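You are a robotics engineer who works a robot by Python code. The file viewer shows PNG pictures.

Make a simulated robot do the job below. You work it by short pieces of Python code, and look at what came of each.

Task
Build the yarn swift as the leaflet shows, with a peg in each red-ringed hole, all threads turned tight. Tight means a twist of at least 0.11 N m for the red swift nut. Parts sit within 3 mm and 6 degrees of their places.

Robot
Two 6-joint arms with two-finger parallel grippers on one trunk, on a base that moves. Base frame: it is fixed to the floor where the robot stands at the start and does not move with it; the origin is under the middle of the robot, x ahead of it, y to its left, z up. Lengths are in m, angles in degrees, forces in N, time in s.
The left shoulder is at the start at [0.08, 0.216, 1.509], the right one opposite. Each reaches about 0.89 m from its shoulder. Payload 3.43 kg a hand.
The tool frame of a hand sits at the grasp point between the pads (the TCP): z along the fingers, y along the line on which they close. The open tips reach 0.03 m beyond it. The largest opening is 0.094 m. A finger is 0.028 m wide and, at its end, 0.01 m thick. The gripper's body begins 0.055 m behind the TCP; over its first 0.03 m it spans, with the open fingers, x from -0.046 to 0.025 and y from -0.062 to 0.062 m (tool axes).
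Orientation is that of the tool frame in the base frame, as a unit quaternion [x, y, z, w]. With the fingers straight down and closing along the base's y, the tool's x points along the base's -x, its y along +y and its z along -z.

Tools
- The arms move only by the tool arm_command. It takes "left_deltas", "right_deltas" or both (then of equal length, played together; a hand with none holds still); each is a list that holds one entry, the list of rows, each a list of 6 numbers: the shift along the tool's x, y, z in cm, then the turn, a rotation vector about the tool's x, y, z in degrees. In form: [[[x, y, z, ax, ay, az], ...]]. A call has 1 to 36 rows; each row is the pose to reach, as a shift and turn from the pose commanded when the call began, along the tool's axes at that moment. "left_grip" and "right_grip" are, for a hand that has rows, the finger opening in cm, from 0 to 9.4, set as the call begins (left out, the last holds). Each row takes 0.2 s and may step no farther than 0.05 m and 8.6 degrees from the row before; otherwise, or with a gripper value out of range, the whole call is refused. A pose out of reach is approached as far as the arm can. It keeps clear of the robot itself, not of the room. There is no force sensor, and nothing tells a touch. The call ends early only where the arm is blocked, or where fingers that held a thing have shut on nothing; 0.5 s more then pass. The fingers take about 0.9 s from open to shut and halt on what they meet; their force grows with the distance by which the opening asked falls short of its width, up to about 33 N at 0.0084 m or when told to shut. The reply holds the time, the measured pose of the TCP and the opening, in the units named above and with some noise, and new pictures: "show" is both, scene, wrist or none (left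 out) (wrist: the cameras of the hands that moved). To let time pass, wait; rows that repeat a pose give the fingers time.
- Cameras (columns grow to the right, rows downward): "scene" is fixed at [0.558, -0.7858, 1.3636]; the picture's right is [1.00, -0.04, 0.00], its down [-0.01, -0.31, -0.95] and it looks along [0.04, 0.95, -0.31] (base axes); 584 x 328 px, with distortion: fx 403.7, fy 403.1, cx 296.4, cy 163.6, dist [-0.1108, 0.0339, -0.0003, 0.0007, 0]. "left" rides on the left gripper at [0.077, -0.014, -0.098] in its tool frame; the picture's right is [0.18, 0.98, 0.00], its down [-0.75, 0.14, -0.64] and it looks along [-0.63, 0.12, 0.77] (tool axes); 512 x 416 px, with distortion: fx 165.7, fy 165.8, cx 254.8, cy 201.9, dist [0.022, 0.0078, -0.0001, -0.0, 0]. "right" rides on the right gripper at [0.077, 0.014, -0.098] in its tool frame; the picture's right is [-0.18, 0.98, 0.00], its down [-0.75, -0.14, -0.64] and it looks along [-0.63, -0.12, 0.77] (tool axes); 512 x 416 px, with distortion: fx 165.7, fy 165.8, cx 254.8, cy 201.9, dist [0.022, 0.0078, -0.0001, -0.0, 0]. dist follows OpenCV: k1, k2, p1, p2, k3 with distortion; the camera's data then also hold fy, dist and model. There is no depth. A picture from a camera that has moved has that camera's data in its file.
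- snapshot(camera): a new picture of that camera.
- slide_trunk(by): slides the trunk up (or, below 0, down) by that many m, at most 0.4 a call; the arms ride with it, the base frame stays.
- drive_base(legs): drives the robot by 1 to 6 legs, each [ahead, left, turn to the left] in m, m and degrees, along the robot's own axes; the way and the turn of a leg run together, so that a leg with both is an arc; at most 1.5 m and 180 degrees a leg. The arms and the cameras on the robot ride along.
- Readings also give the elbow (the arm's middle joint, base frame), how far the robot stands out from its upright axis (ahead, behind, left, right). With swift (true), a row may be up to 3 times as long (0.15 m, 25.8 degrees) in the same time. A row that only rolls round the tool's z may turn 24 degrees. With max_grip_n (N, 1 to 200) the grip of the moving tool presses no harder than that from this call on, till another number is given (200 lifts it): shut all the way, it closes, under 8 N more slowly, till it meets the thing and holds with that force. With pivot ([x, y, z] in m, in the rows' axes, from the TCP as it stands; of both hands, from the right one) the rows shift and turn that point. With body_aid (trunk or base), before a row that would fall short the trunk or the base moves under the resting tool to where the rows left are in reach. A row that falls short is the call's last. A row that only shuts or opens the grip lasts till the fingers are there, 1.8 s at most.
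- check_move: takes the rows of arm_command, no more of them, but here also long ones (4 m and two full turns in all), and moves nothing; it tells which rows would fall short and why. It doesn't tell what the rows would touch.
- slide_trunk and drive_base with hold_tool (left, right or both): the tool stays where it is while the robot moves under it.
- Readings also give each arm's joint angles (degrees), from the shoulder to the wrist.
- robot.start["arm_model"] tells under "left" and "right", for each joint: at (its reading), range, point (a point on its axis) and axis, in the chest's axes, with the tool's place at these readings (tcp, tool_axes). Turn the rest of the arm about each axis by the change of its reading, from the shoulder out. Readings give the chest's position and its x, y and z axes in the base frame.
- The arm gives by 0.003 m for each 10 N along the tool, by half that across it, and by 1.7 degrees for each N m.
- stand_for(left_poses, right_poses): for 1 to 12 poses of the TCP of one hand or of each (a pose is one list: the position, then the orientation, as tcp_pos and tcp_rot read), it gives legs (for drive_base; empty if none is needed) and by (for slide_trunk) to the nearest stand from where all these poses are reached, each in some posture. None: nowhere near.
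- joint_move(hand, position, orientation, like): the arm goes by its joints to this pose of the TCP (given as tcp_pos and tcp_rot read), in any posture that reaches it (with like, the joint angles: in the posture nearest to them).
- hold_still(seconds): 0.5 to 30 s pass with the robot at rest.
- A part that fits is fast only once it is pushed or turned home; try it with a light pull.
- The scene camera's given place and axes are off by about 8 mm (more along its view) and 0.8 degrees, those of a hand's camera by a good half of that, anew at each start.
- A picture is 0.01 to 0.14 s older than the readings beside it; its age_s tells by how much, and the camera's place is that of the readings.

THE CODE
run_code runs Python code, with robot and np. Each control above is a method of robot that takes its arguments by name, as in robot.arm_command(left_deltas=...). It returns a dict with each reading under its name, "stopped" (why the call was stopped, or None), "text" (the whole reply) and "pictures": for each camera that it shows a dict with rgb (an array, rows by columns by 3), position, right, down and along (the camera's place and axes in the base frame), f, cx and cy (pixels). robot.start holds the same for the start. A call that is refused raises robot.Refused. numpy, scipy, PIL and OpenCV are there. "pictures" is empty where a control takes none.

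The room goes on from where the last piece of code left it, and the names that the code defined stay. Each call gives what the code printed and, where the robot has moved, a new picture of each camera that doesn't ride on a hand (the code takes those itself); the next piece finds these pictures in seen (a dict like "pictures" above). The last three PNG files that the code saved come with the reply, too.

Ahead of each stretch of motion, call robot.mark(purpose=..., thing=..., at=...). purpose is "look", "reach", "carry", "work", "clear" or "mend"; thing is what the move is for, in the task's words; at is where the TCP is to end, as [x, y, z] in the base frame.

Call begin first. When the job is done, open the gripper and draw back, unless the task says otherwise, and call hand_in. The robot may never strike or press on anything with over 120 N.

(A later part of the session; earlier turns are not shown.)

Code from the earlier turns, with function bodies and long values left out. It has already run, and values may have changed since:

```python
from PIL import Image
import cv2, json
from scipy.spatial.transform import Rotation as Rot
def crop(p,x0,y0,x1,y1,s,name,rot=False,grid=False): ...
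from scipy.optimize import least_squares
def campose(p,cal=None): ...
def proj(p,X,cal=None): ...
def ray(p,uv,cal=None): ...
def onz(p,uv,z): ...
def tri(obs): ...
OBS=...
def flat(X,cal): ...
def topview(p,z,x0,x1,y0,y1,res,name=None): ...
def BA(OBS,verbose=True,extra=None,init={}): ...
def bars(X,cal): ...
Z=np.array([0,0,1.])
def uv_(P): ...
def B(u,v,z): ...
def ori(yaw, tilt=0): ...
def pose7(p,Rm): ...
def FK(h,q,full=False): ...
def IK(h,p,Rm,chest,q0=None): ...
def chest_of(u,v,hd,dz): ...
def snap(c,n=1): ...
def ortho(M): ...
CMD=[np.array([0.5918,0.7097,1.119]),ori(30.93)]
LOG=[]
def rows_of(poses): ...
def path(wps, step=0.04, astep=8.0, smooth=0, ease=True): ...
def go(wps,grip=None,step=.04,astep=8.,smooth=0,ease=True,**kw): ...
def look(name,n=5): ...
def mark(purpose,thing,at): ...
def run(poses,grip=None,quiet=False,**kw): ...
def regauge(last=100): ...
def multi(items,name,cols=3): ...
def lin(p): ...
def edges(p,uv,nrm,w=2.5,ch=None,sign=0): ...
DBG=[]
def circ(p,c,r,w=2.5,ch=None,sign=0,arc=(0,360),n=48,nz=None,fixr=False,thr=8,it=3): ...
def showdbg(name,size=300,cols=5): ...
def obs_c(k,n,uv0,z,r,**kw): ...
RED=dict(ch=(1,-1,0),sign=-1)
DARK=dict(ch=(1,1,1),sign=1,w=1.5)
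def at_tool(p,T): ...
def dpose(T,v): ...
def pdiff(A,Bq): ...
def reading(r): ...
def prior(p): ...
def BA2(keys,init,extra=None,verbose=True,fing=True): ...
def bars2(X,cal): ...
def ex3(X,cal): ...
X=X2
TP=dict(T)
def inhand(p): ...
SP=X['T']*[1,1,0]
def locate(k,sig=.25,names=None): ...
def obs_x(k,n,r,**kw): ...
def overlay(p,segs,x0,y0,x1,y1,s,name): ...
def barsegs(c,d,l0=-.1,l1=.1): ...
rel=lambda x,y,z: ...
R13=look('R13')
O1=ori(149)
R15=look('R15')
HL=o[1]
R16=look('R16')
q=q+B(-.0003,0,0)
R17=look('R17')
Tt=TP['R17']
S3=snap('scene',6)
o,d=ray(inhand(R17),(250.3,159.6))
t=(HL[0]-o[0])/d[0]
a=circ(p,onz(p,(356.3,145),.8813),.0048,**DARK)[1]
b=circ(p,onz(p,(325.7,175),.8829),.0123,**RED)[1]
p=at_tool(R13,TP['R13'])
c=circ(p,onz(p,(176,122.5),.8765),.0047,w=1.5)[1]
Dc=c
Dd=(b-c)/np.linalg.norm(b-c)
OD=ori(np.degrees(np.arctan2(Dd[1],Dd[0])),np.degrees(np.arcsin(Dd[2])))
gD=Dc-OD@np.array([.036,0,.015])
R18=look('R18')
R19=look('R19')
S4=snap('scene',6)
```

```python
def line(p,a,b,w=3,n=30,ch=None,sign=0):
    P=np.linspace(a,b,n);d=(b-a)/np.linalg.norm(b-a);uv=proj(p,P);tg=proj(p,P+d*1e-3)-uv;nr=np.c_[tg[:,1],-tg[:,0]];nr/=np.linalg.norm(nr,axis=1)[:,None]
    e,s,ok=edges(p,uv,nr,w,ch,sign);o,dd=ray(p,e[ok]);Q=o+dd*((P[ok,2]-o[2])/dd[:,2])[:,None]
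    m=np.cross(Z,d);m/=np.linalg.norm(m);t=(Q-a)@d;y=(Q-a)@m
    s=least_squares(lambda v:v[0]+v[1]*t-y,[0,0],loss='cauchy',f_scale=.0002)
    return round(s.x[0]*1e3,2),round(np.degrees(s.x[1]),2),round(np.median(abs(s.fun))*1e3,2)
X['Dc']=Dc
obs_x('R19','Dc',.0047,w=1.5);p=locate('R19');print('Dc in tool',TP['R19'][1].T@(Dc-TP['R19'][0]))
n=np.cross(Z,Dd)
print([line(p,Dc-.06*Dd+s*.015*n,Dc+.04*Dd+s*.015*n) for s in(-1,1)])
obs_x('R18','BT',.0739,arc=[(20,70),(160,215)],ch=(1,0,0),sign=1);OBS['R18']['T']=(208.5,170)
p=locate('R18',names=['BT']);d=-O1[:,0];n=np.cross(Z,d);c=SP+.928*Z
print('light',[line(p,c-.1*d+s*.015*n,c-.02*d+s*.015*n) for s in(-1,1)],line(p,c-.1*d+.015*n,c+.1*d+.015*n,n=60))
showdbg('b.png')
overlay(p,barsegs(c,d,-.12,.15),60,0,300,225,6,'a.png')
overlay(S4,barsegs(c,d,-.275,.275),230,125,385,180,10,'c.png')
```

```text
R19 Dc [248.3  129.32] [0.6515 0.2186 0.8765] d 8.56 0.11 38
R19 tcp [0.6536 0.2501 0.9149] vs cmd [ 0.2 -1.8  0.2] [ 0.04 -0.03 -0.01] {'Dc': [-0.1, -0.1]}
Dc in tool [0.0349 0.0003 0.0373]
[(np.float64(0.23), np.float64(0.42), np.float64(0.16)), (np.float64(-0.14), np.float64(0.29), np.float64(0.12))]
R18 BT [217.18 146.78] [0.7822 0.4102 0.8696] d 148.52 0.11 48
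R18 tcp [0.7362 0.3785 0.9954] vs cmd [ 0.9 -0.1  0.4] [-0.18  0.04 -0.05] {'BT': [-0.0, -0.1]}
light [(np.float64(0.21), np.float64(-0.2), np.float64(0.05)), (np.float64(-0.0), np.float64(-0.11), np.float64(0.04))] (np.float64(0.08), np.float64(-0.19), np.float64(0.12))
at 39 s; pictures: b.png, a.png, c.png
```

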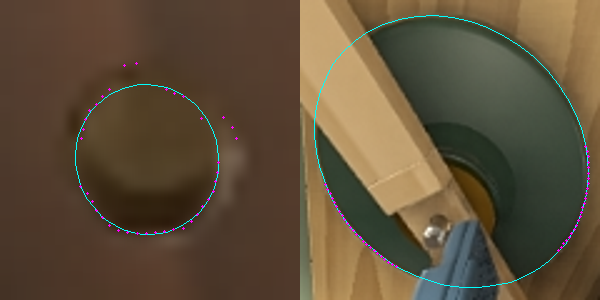

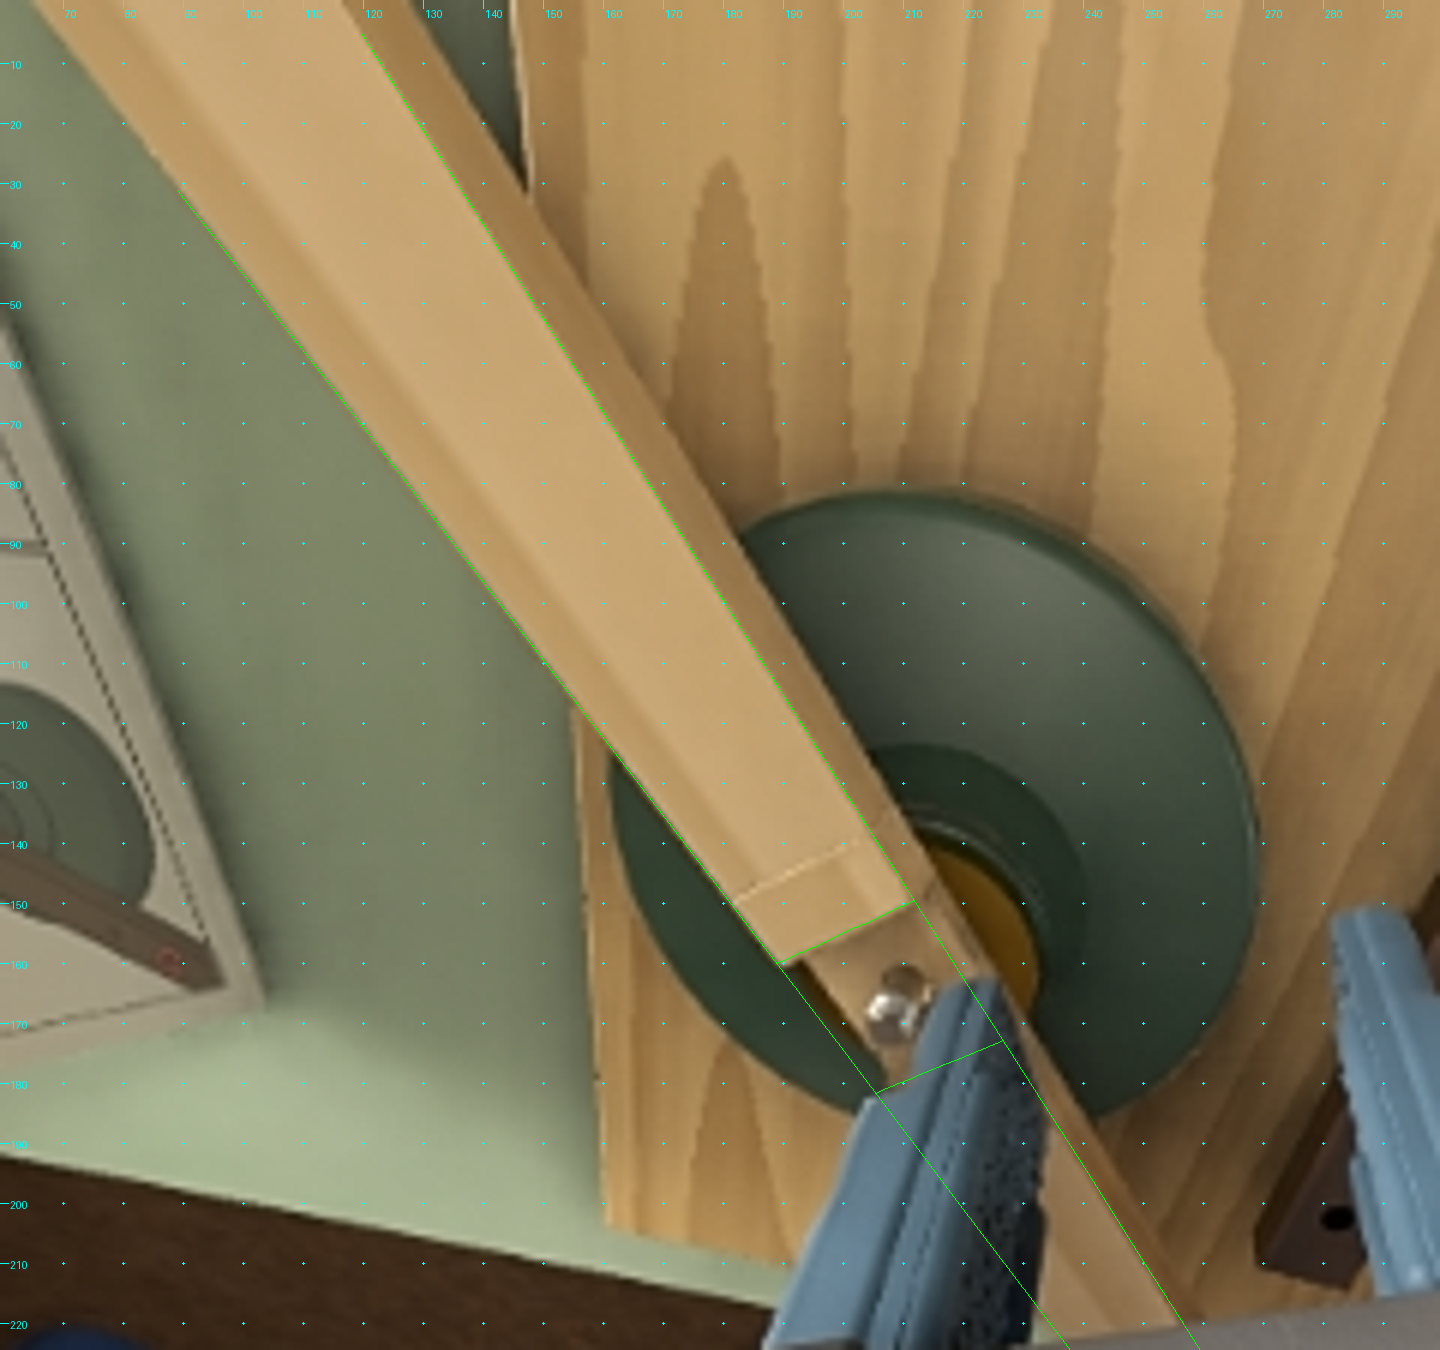

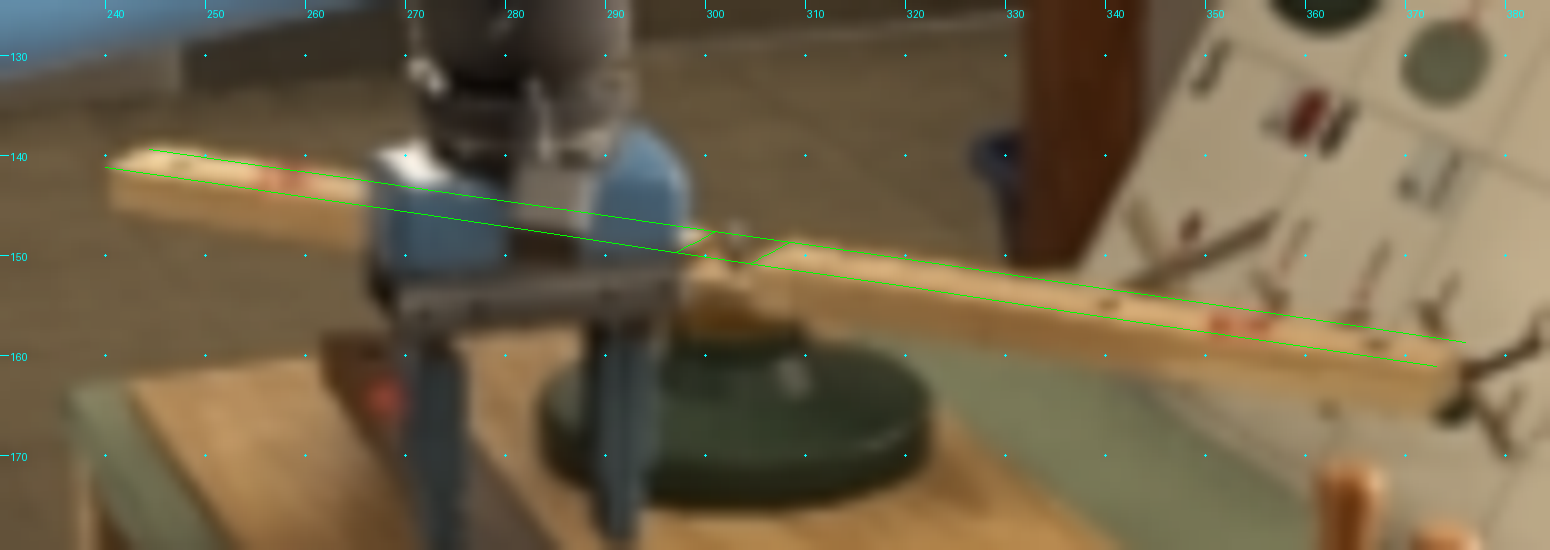

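```python
OD2=Rot.from_euler('z',.3,degrees=True).as_matrix()@OD
g=CMD[0]+OD@np.array([0,.0002,.0223])
run([(g-OD[:,2]*s,OD2) for s in (.014,.005,0)])
run([(g,OD2)],grip=0);LOG[-1]['free']=False
R20=look('R20');R20['free']=False
O2=ori(58.7);q=SP-O2@np.array([.0355,0,0])
mark('carry','dark bar',q+.943*Z)
go([(g+.004*Z,OD2,.003),(g+B(-.012,.002,.025),OD2,.015),(g+B(-.012,.01,.095),ori(105.5,1),.03),(B(.68,.30,1.005),ori(94,0),.035),(q+1.005*Z,O2,.04),(q+.982*Z,O2,.015)],smooth=.8,astep=7)
LOG[-1]['free']=False
R21=look('R21');S5=snap('scene',6)
crop(R21,0,0,512,300,3,'a.png',grid=20);crop(S5,220,90,440,240,7,'b.png',grid=10)
multi([(R20,215,100,285,170,11),(R21,215,100,285,170,11)],'c.png')
```

```text
t 40.0 cmd uvz [0.6532 0.2527 0.8924] err mm uvz [ 1.  -0.4 -0.6] rot [ 0.04 -0.01  0.15] w 0.0477 q [-2.8, -9.3, 0.0, 97.5, 1.7, -87.6, -72.0] chz 1.5082
t 41.0 cmd uvz [0.6532 0.2527 0.8924] err mm uvz [ 1.  -0.3 -0.1] rot [-0.12  0.01  0.15] w 0.0298 q [-2.9, -9.3, 0.0, 97.5, 1.7, -87.7, -72.0] chz 1.5082
R20 cam-implied err [-0.  -1.   1.1] [-0.03 -0.09  0.07]
t 44.5 cmd uvz [0.8093 0.4333 0.982 ] err mm uvz [1.9 1.5 0. ] rot [0.06 0.25 0.12] w 0.0298 q [-18.0, 27.3, 0.0, 66.5, 0.1, -93.9, -10.0] chz 1.5082
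R21 cam-implied err [ 1.9  1.1 -0. ] [0.04 0.13 0.21]
at 44 s; pictures: scene, a.png, b.png, c.png
```

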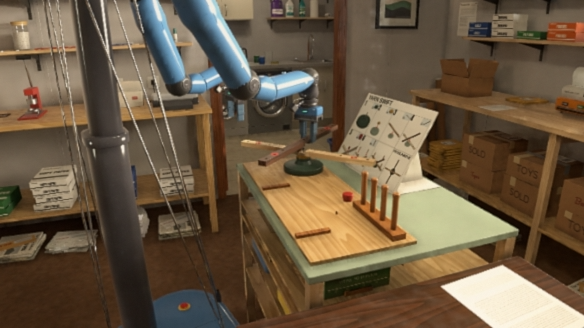

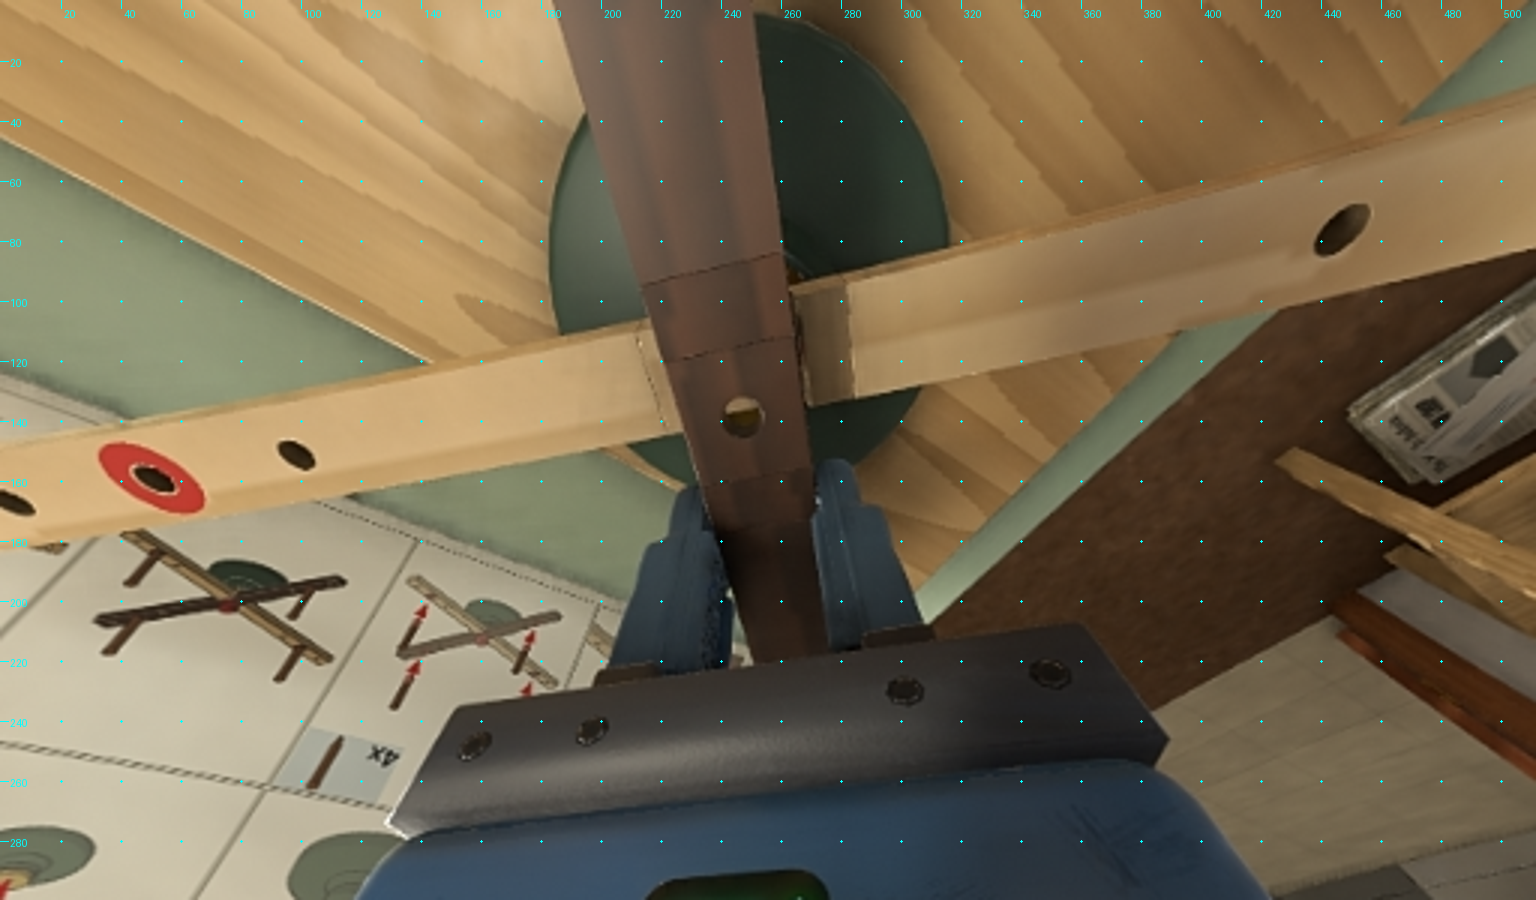

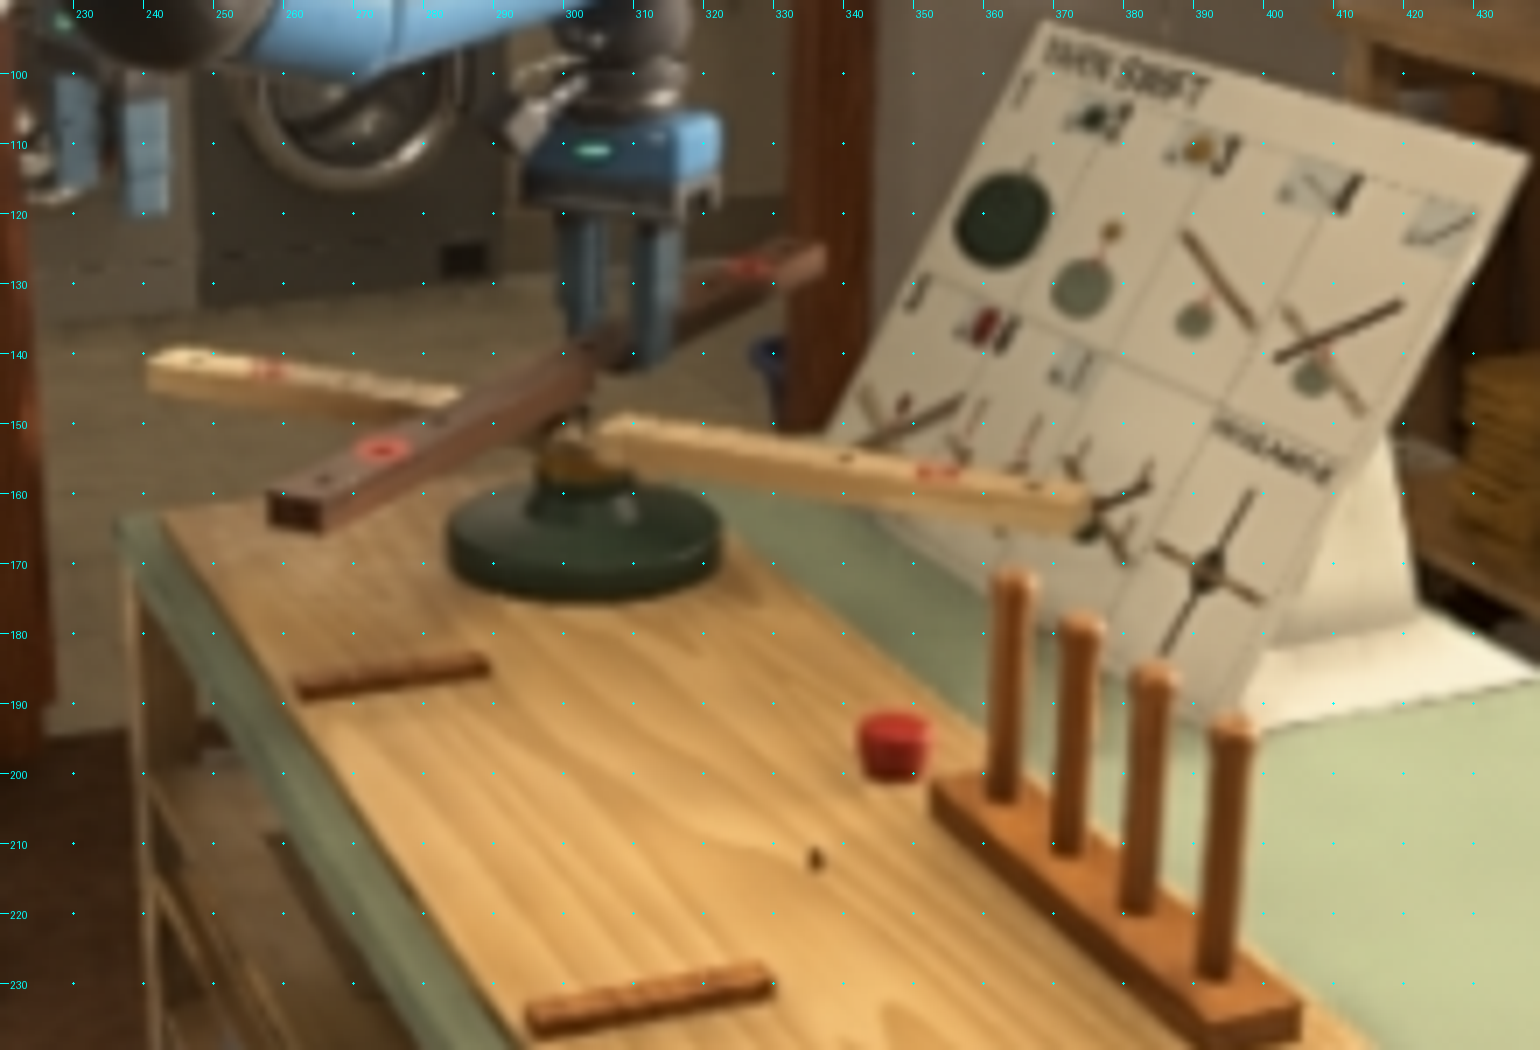

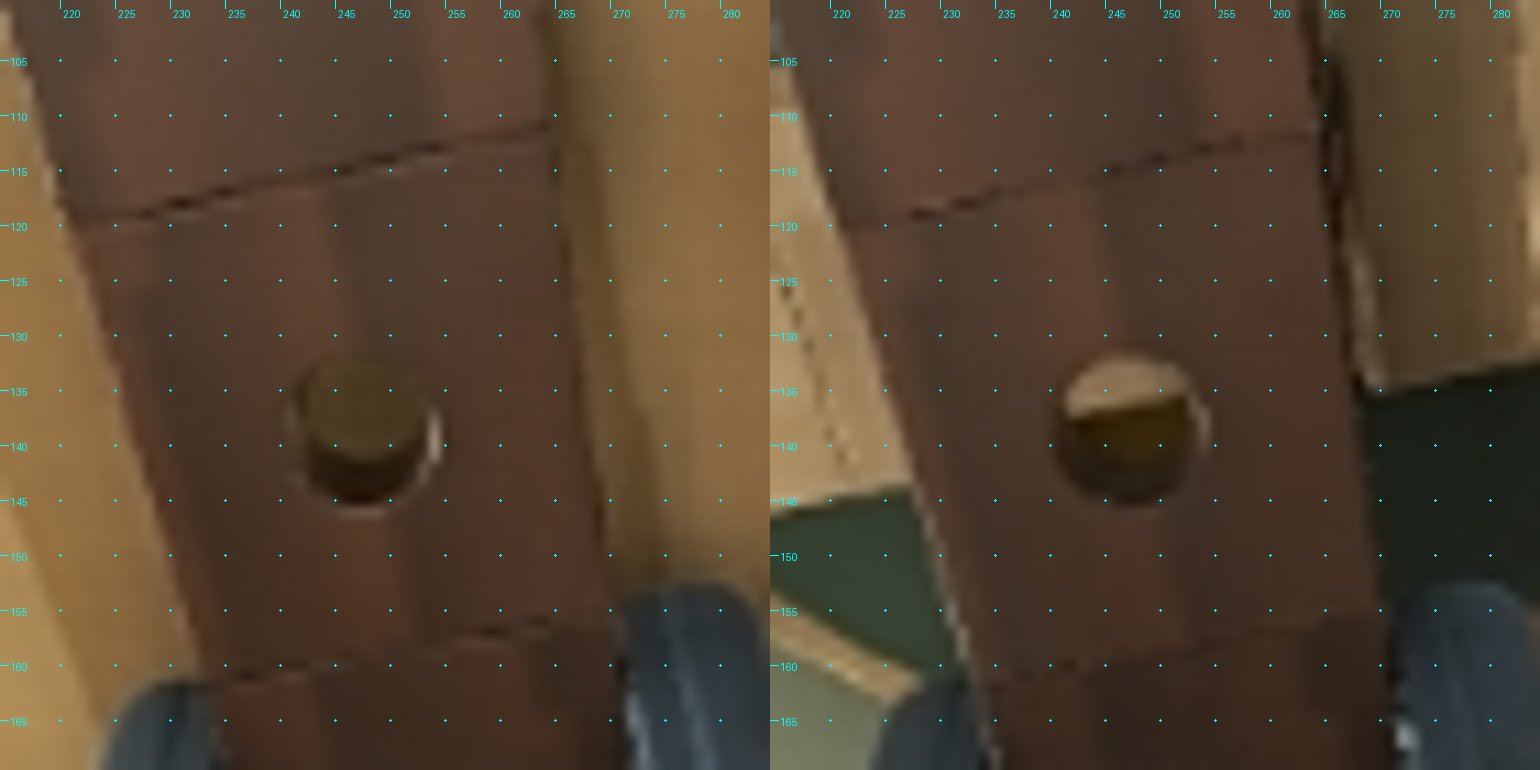

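```python
def dirv(a): return np.array([np.cos(np.radians(a)),np.sin(np.radians(a)),0])
def setcross(aL,z=.928,c=None):
    c=SP if c is None else c
    for i,r_ in zip('123',(.15,.2,.25)):
        X['lp'+i]=c+z*Z+r_*dirv(aL);X['lm'+i]=c+z*Z-r_*dirv(aL);X['dp'+i]=c+z*Z+r_*dirv(aL-90);X['dm'+i]=c+z*Z-r_*dirv(aL-90)
setcross(148.85)
DBG.clear()
obs_x('R21','lp1',.0048,**DARK);obs_x('R21','lm1',.0048,**DARK);obs_x('R21','lm2',.0123,**RED)
obs_x('R21','BT',.0739,arc=[(-72,-62),(146,156)],ch=(1,0,0),sign=1,fixr=True)
p=locate('R21',names=['lp1','lm1','lm2']);Tt=TP['R21']
ph=inhand(R21)
o=circ(ph,onz(ph,(247.3,138.7),.015),.0047,w=1.2,thr=5);print(o);HD=o[1]
print([line(ph,np.array([.1,s*.015,.015]),np.array([.016,s*.015,.015])) for s in(-1,1)])
print([line(inhand(R20),np.array([.1,s*.015,.015]),np.array([.016,s*.015,.015])) for s in(-1,1)])
print('hole-spindle mm',uv_(Tt[0]+Tt[1]@(HD+[0,0,.009])-X['T'])*1e3)
c=Tt[0]+Tt[1]@HD;d=-Tt[1][:,0]
print(proj(S5,[c+.2*d,c-.2*d]))
showdbg('a.png')
```

```text
R21 lp1 [446.65  76.42] [0.684  0.5222 0.928 ] d 9.73 0.09 48
R21 lm1 [ 98.49 151.33] [0.8819 0.2994 0.928 ] d 9.69 0.01 48
R21 lm2 [ 50.98 159.56] [0.9152 0.262  0.928 ] d 24.44 0.09 48
R21 BT [249.86 107.28] [0.7831 0.4103 0.8696] d 147.8 0.1 48
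R21 tcp [0.8098 0.4332 0.9829] vs cmd [ 0.5 -0.1  0.9] [0.02 0.12 0.31] {'lp1': [-0.0, -0.2], 'lm1': [-0.2, 0.2], 'lm2': [0.2, 0.1]}
(array([246.714 , 139.1426]), array([ 0.035 , -0.0001,  0.015 ]), np.float64(0.004653021870956106), 0.14997578591253935, 48)
[(np.float64(-0.48), np.float64(-0.25), np.float64(0.1)), (np.float64(-0.2), np.float64(0.38), np.float64(0.13))]
[(np.float64(-0.78), np.float64(-0.01), np.float64(0.1)), (np.float64(-0.38), np.float64(0.34), np.float64(0.12))]
hole-spindle mm [ 1.0629 -0.0035 22.034 ]
[[326.234  127.2287]
 [273.9661 153.256 ]]
at 44 s; pictures: a.png
```

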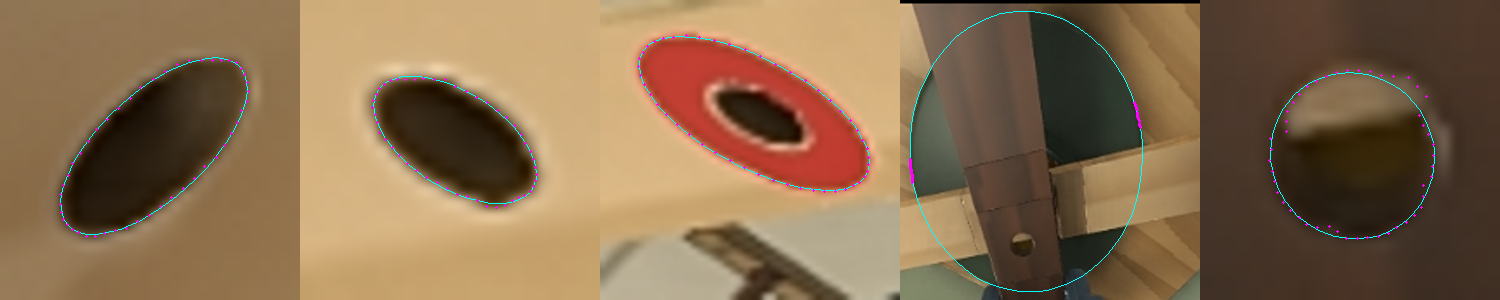

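```python
O2=ori(58.6);q=CMD[0]*[1,1,0]+B(-.0007,-.0001,0)
run([(q+z*Z,O2) for z in (.976,.969,.964,.961,.958,.955)]);LOG[-1]['free']=False
R22=look('R22');R22['free']=False
obs_x('R22','lp1',.0048,**DARK);obs_x('R22','lm1',.0048,**DARK);obs_x('R22','lm2',.0123,**RED);DBG.clear()
p=locate('R22');Tt=TP['R22'];print('hole-spindle mm',uv_(Tt[0]+Tt[1]@(HD+[0,0,.009])-X['T'])*1e3)
multi([(R22,215,105,285,175,11),(R22,160,40,340,220,4)],'a.png')
```

```text
t 45.9 cmd uvz [0.8086 0.4332 0.955 ] err mm uvz [ 1.6  1.  -0.1] rot [ 0.06  0.25 -0.03] w 0.0298 q [-18.0, 27.3, 0.0, 61.8, 0.1, -89.1, -9.6] chz 1.5082
R22 cam-implied err [ 0.6 -0.1  1.6] [ 0.06  0.08 -0.16]
R22 lp1 [485.52  79.02] [0.6843 0.5226 0.928 ] d 9.9 0.12 48
R22 lm1 [ 77.98 167.06] [0.8829 0.3001 0.928 ] d 9.85 0.1 48
R22 lm2 [ 23.79 176.4 ] [0.9164 0.2626 0.928 ] d 24.5 0.03 46
R22 tcp [0.8087 0.4321 0.9564] vs cmd [ 0.1 -1.1  1.4] [ 0.07  0.18 -0.01] {'lp1': [0.0, -0.1], 'lm1': [-0.3, 0.1], 'lm2': [0.2, -0.0]}
hole-spindle mm [-0.2734 -0.8956 -4.4489]
at 46 s; pictures: scene, a.png
```

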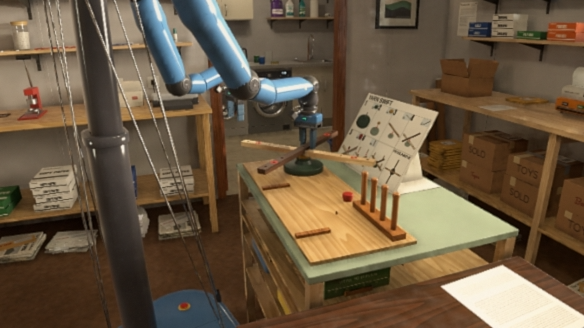

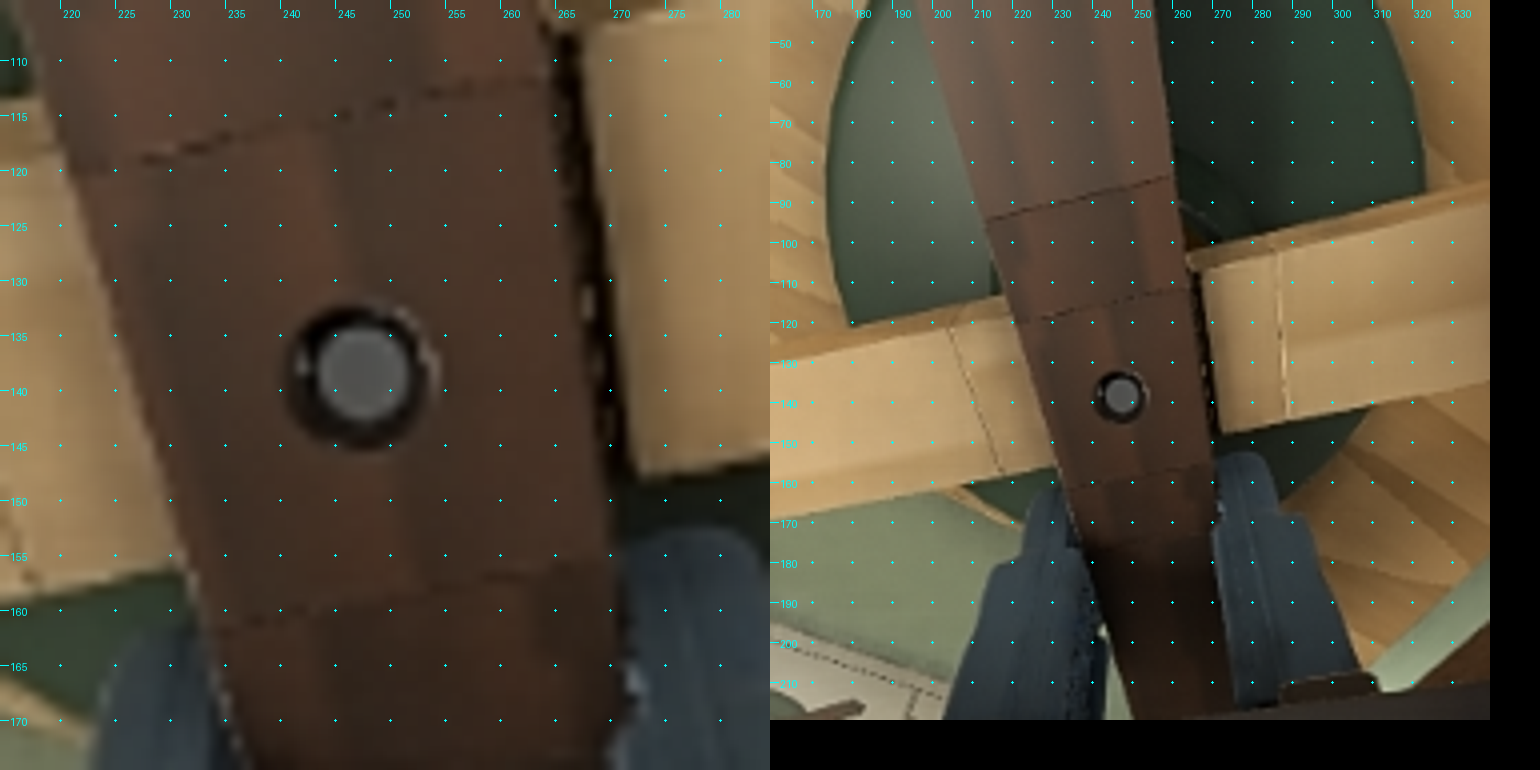

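```python
q=q+B(0,.0003,0)
run([(q+z*Z,O2) for z in (.952,.949,.946,.943,.9405)]);LOG[-1]['free']=False
R23=look('R23');R23['free']=False
obs_x('R23','lm1',.0048,**DARK);obs_x('R23','lm2',.0123,**RED);obs_x('R23','BT',.0739,arc=[(-85,-65),(148,168)],ch=(1,0,0),sign=1);DBG.clear()
p=locate('R23');Tt=TP['R23'];print('top',uv_(Tt[0]+Tt[1]@HD))
S6=snap('scene',6)
multi([(R23,205,95,295,185,9),(R23,150,20,350,220,4)],'a.png')
overlay(S6,barsegs(SP+.928*Z,dirv(148.85),-.275,.275)[:2]+barsegs(SP+.928*Z,dirv(58.85),-.275,.275)[:2],230,120,385,185,10,'c.png')
```

```text
t 47.2 cmd uvz [0.8086 0.4335 0.9405] err mm uvz [0.3 0.7 2.9] rot [-0.02  0.11 -0.03] w 0.0298 q [-18.0, 27.9, 0.0, 58.4, -0.1, -86.4, -9.6] chz 1.5077
R23 cam-implied err [-1.8 -1.   2.9] [-0.22  0.1  -0.18]
R23 lm1 [ 64.3  172.71] [0.8798 0.2991 0.928 ] d 9.71 0.08 48
R23 lm2 [  5.16 182.06] [0.9129 0.2616 0.928 ] d 24.36 0.09 26
R23 BT [249.68 118.22] [0.7819 0.4111 0.8696] d 147.67 0.1 48
R23 tcp [0.8087 0.4325 0.9441] vs cmd [ 0.1 -1.1  3.6] [-0.17  0.13  0.34] {'lm1': [-0.3, 0.2], 'lm2': [0.2, 0.1], 'BT': [-0.1, -0.4]}
top [0.7828 0.409  0.9292]
at 47 s; pictures: scene, a.png, c.png
```

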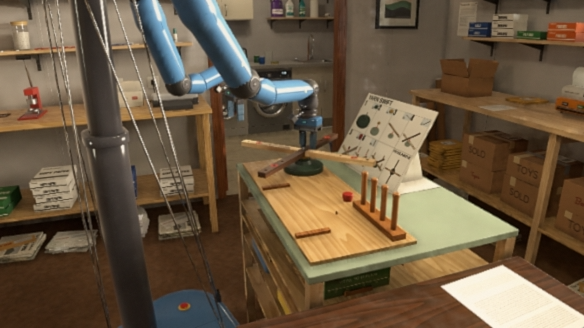

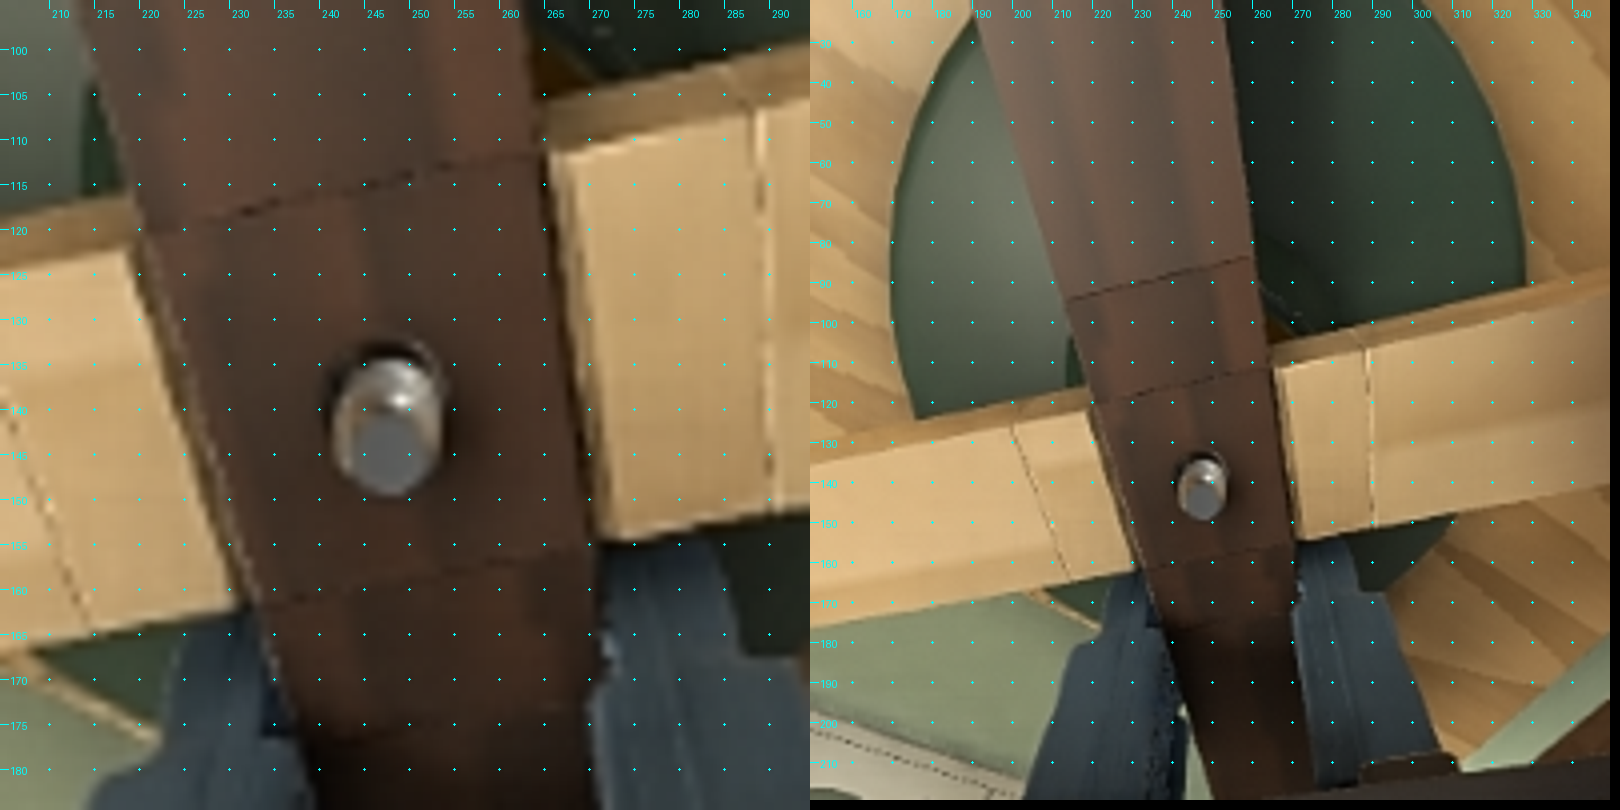

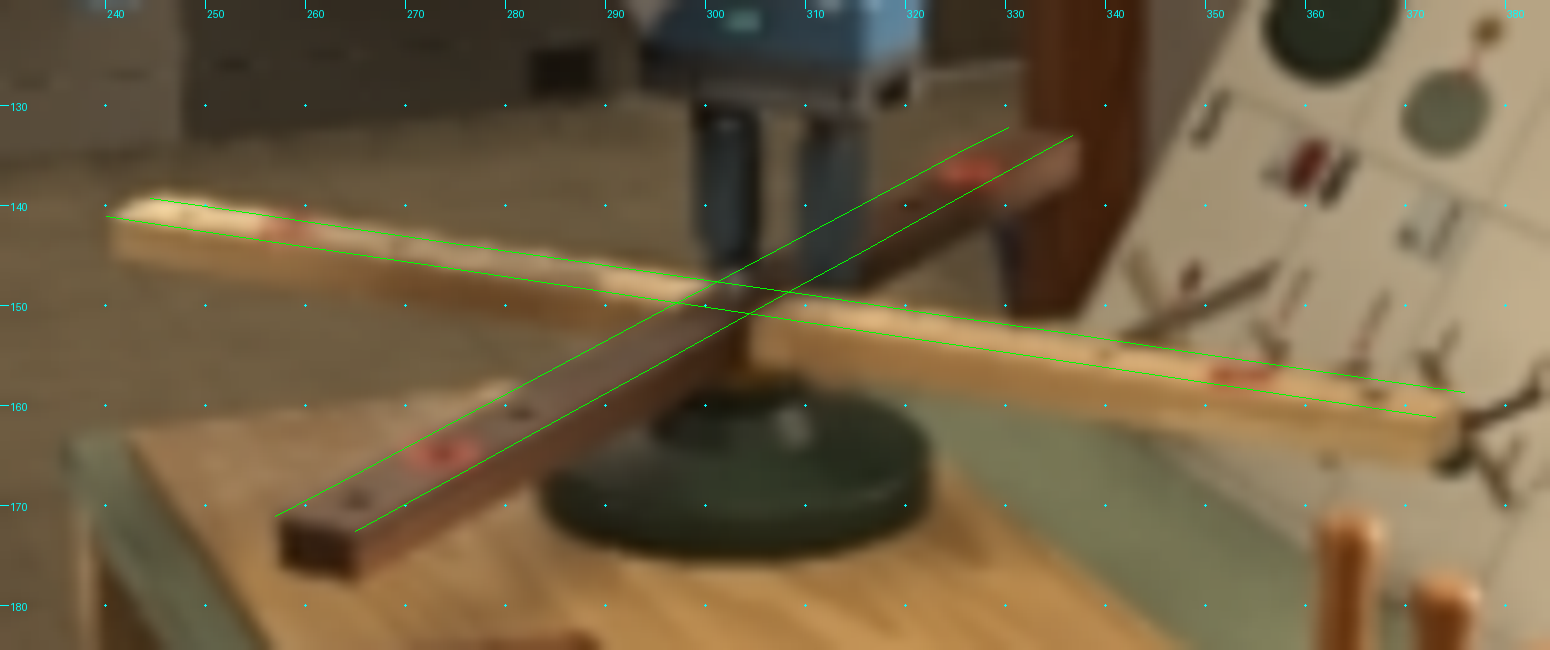

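```python
mark('clear','dark bar',q+.99*Z)
run([(q+.9435*Z,O2)]*3,grip=4.8);LOG[-1]['free']=False
go([(q+.985*Z,O2,.025),(B(.79,.36,1.0),ori(63))],smooth=.7,ease=False)
R24=look('R24')
ON=ori(80);gN=X['N']*[1,1,0]+.8875*Z
mark('reach','red swift nut',gN)
go([(B(.808,.17,.985),ori(76)),(gN+.07*Z,ON),(gN+.03*Z,ON,.025)],smooth=1)
R25=look('R25');S7=snap('scene',6)
crop(R24,0,0,512,300,3,'a.png',grid=20);crop(R25,0,0,512,300,3,'b.png',grid=20);crop(S7,290,110,420,240,8,'c.png',grid=10)
```

```text
t 47.9 cmd uvz [0.8086 0.4335 0.9435] err mm uvz [-1.1  1.8 -0.1] rot [-0.05  0.22 -0.03] w 0.0476 q [-18.1, 27.7, 0.0, 58.8, -0.1, -86.7, -9.5] chz 1.5081
t 49.3 cmd uvz [0.79 0.36 1.  ] err mm uvz [0.5 1.2 1.7] rot [-0.33 -0.09 -0.07] w 0.0476 q [-11.7, 17.8, 0.0, 84.6, -0.2, -102.4, -20.5] chz 1.5082
R24 cam-implied err [-0.1 -0.   2. ] [-0.29 -0.2   0.05]
t 51.8 cmd uvz [0.8126 0.095  0.9175] err mm uvz [ 1.  -1.5 -0.3] rot [ 0.12  0.3  -0.23] w 0.0476 q [22.5, 15.3, 0.0, 73.2, 0.1, -88.7, -71.5] chz 1.5082
R25 cam-implied err [-0.7 -0.5  0.8] [ 0.12  0.16 -0.22]
at 52 s; pictures: scene, a.png, b.png, c.png
```

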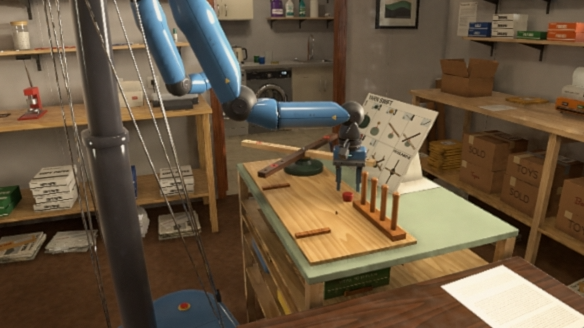

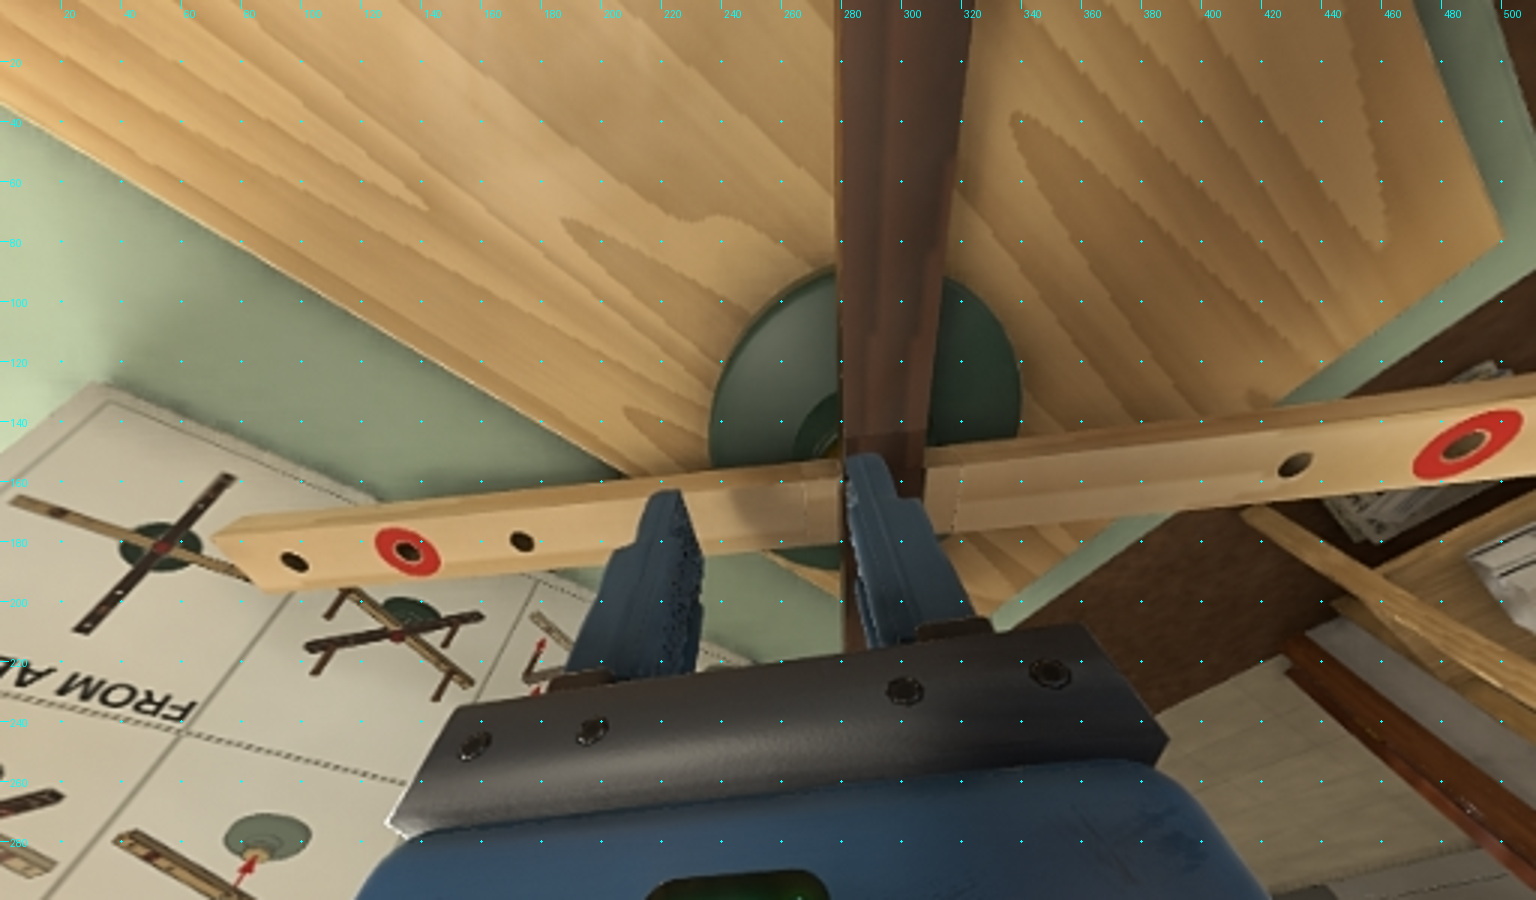

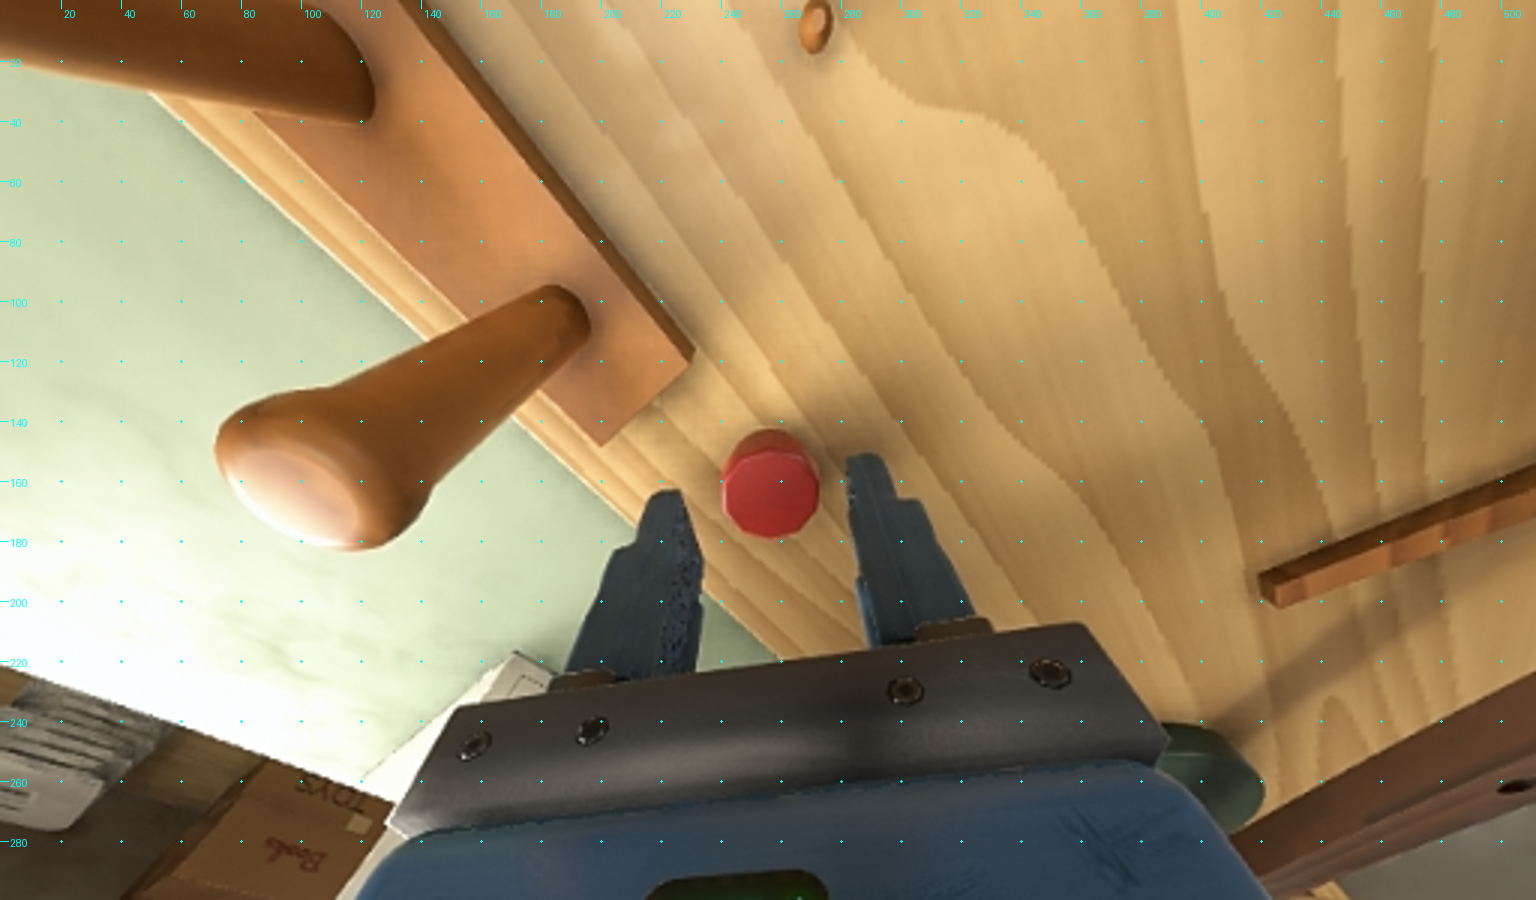

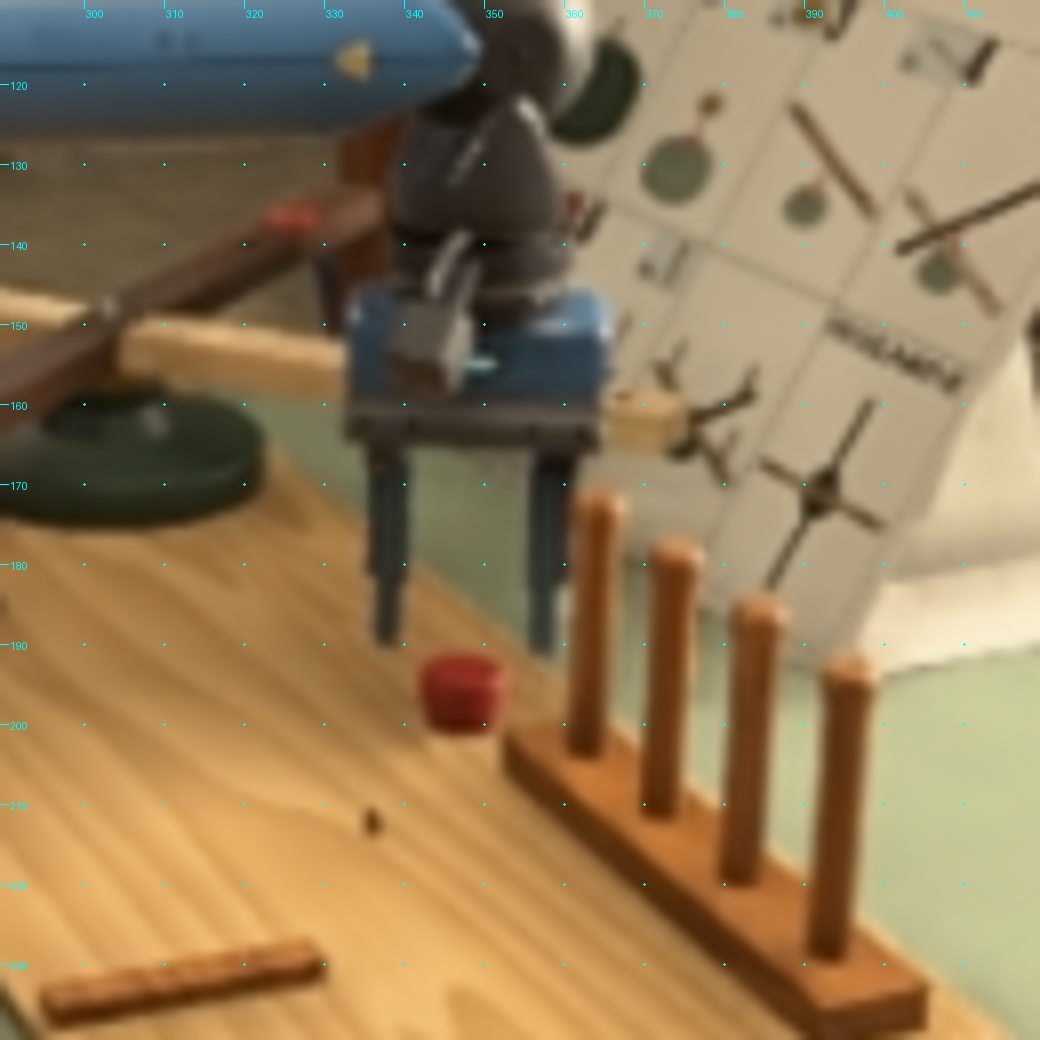

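```python
OBS['R25']=dict(rk1=(200.3,148.3),rk3=(229.3,121.3))
multi([(R25,190,138,210,158,20),(R25,219,110,239,130,20),(R25,412,184,432,204,20),(R25,236,140,276,180,10)],'b.png',4)
p=locate('R25')
def toolview(p,z,r=.022,res=.00005,c=(0,0)):
    a=np.arange(-r,r,res);G=np.stack(np.broadcast_arrays(c[0]-a[:,None],c[1]+a[None,:],z),-1)
    uv=proj(inhand(p),G).astype(np.float32);im=cv2.remap(p['rgb'],uv[...,0],uv[...,1],cv2.INTER_CUBIC)
    n=len(a)//2;im[n,::4]=(0,255,255);im[::4,n]=(0,255,255);return im
Nt=TP['R25'][1].T@(X['N']-TP['R25'][0]);print(Nt)
Image.fromarray(toolview(R25,Nt[2])).save('a.png')
o=circ(inhand(R25),Nt,.0155,arc=(60,260),n=100,**RED);print(o)
e=DBG[-1][1];Q=onz(inhand(R25),e,Nt[2])-o[1];an=np.arctan2(Q[:,1],Q[:,0]);rr=np.hypot(Q[:,0],Q[:,1]);rr-=rr.mean()
for n in (8,10,12,14,16): z=(rr*np.exp(1j*n*an)).mean();print(n,abs(z)*2e3,np.degrees(np.angle(z))/n)
DBG.clear()
```

```text
R25 tcp [0.8131 0.0928 0.9182] vs cmd [ 0.5 -2.2  0.7] [ 0.07  0.15 -0.16] {'rk1': [-0.5, -0.0], 'rk3': [0.2, -0.0]}
[-0.0018  0.0013  0.0442]
(array([256.0963, 165.215 ]), array([-0.0015, -0.0001,  0.0442]), np.float64(0.01580270090038166), 0.11236819004740131, 100)
8 0.06622867855833889 -9.020549777798749
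10 0.27534183473768714 9.24460999271908
12 0.06738552759887108 -12.45820451956252
14 0.06801844802249178 3.7662326419798537
16 0.09349461186754236 -10.08254796319468
at 52 s; pictures: b.png, a.png
```

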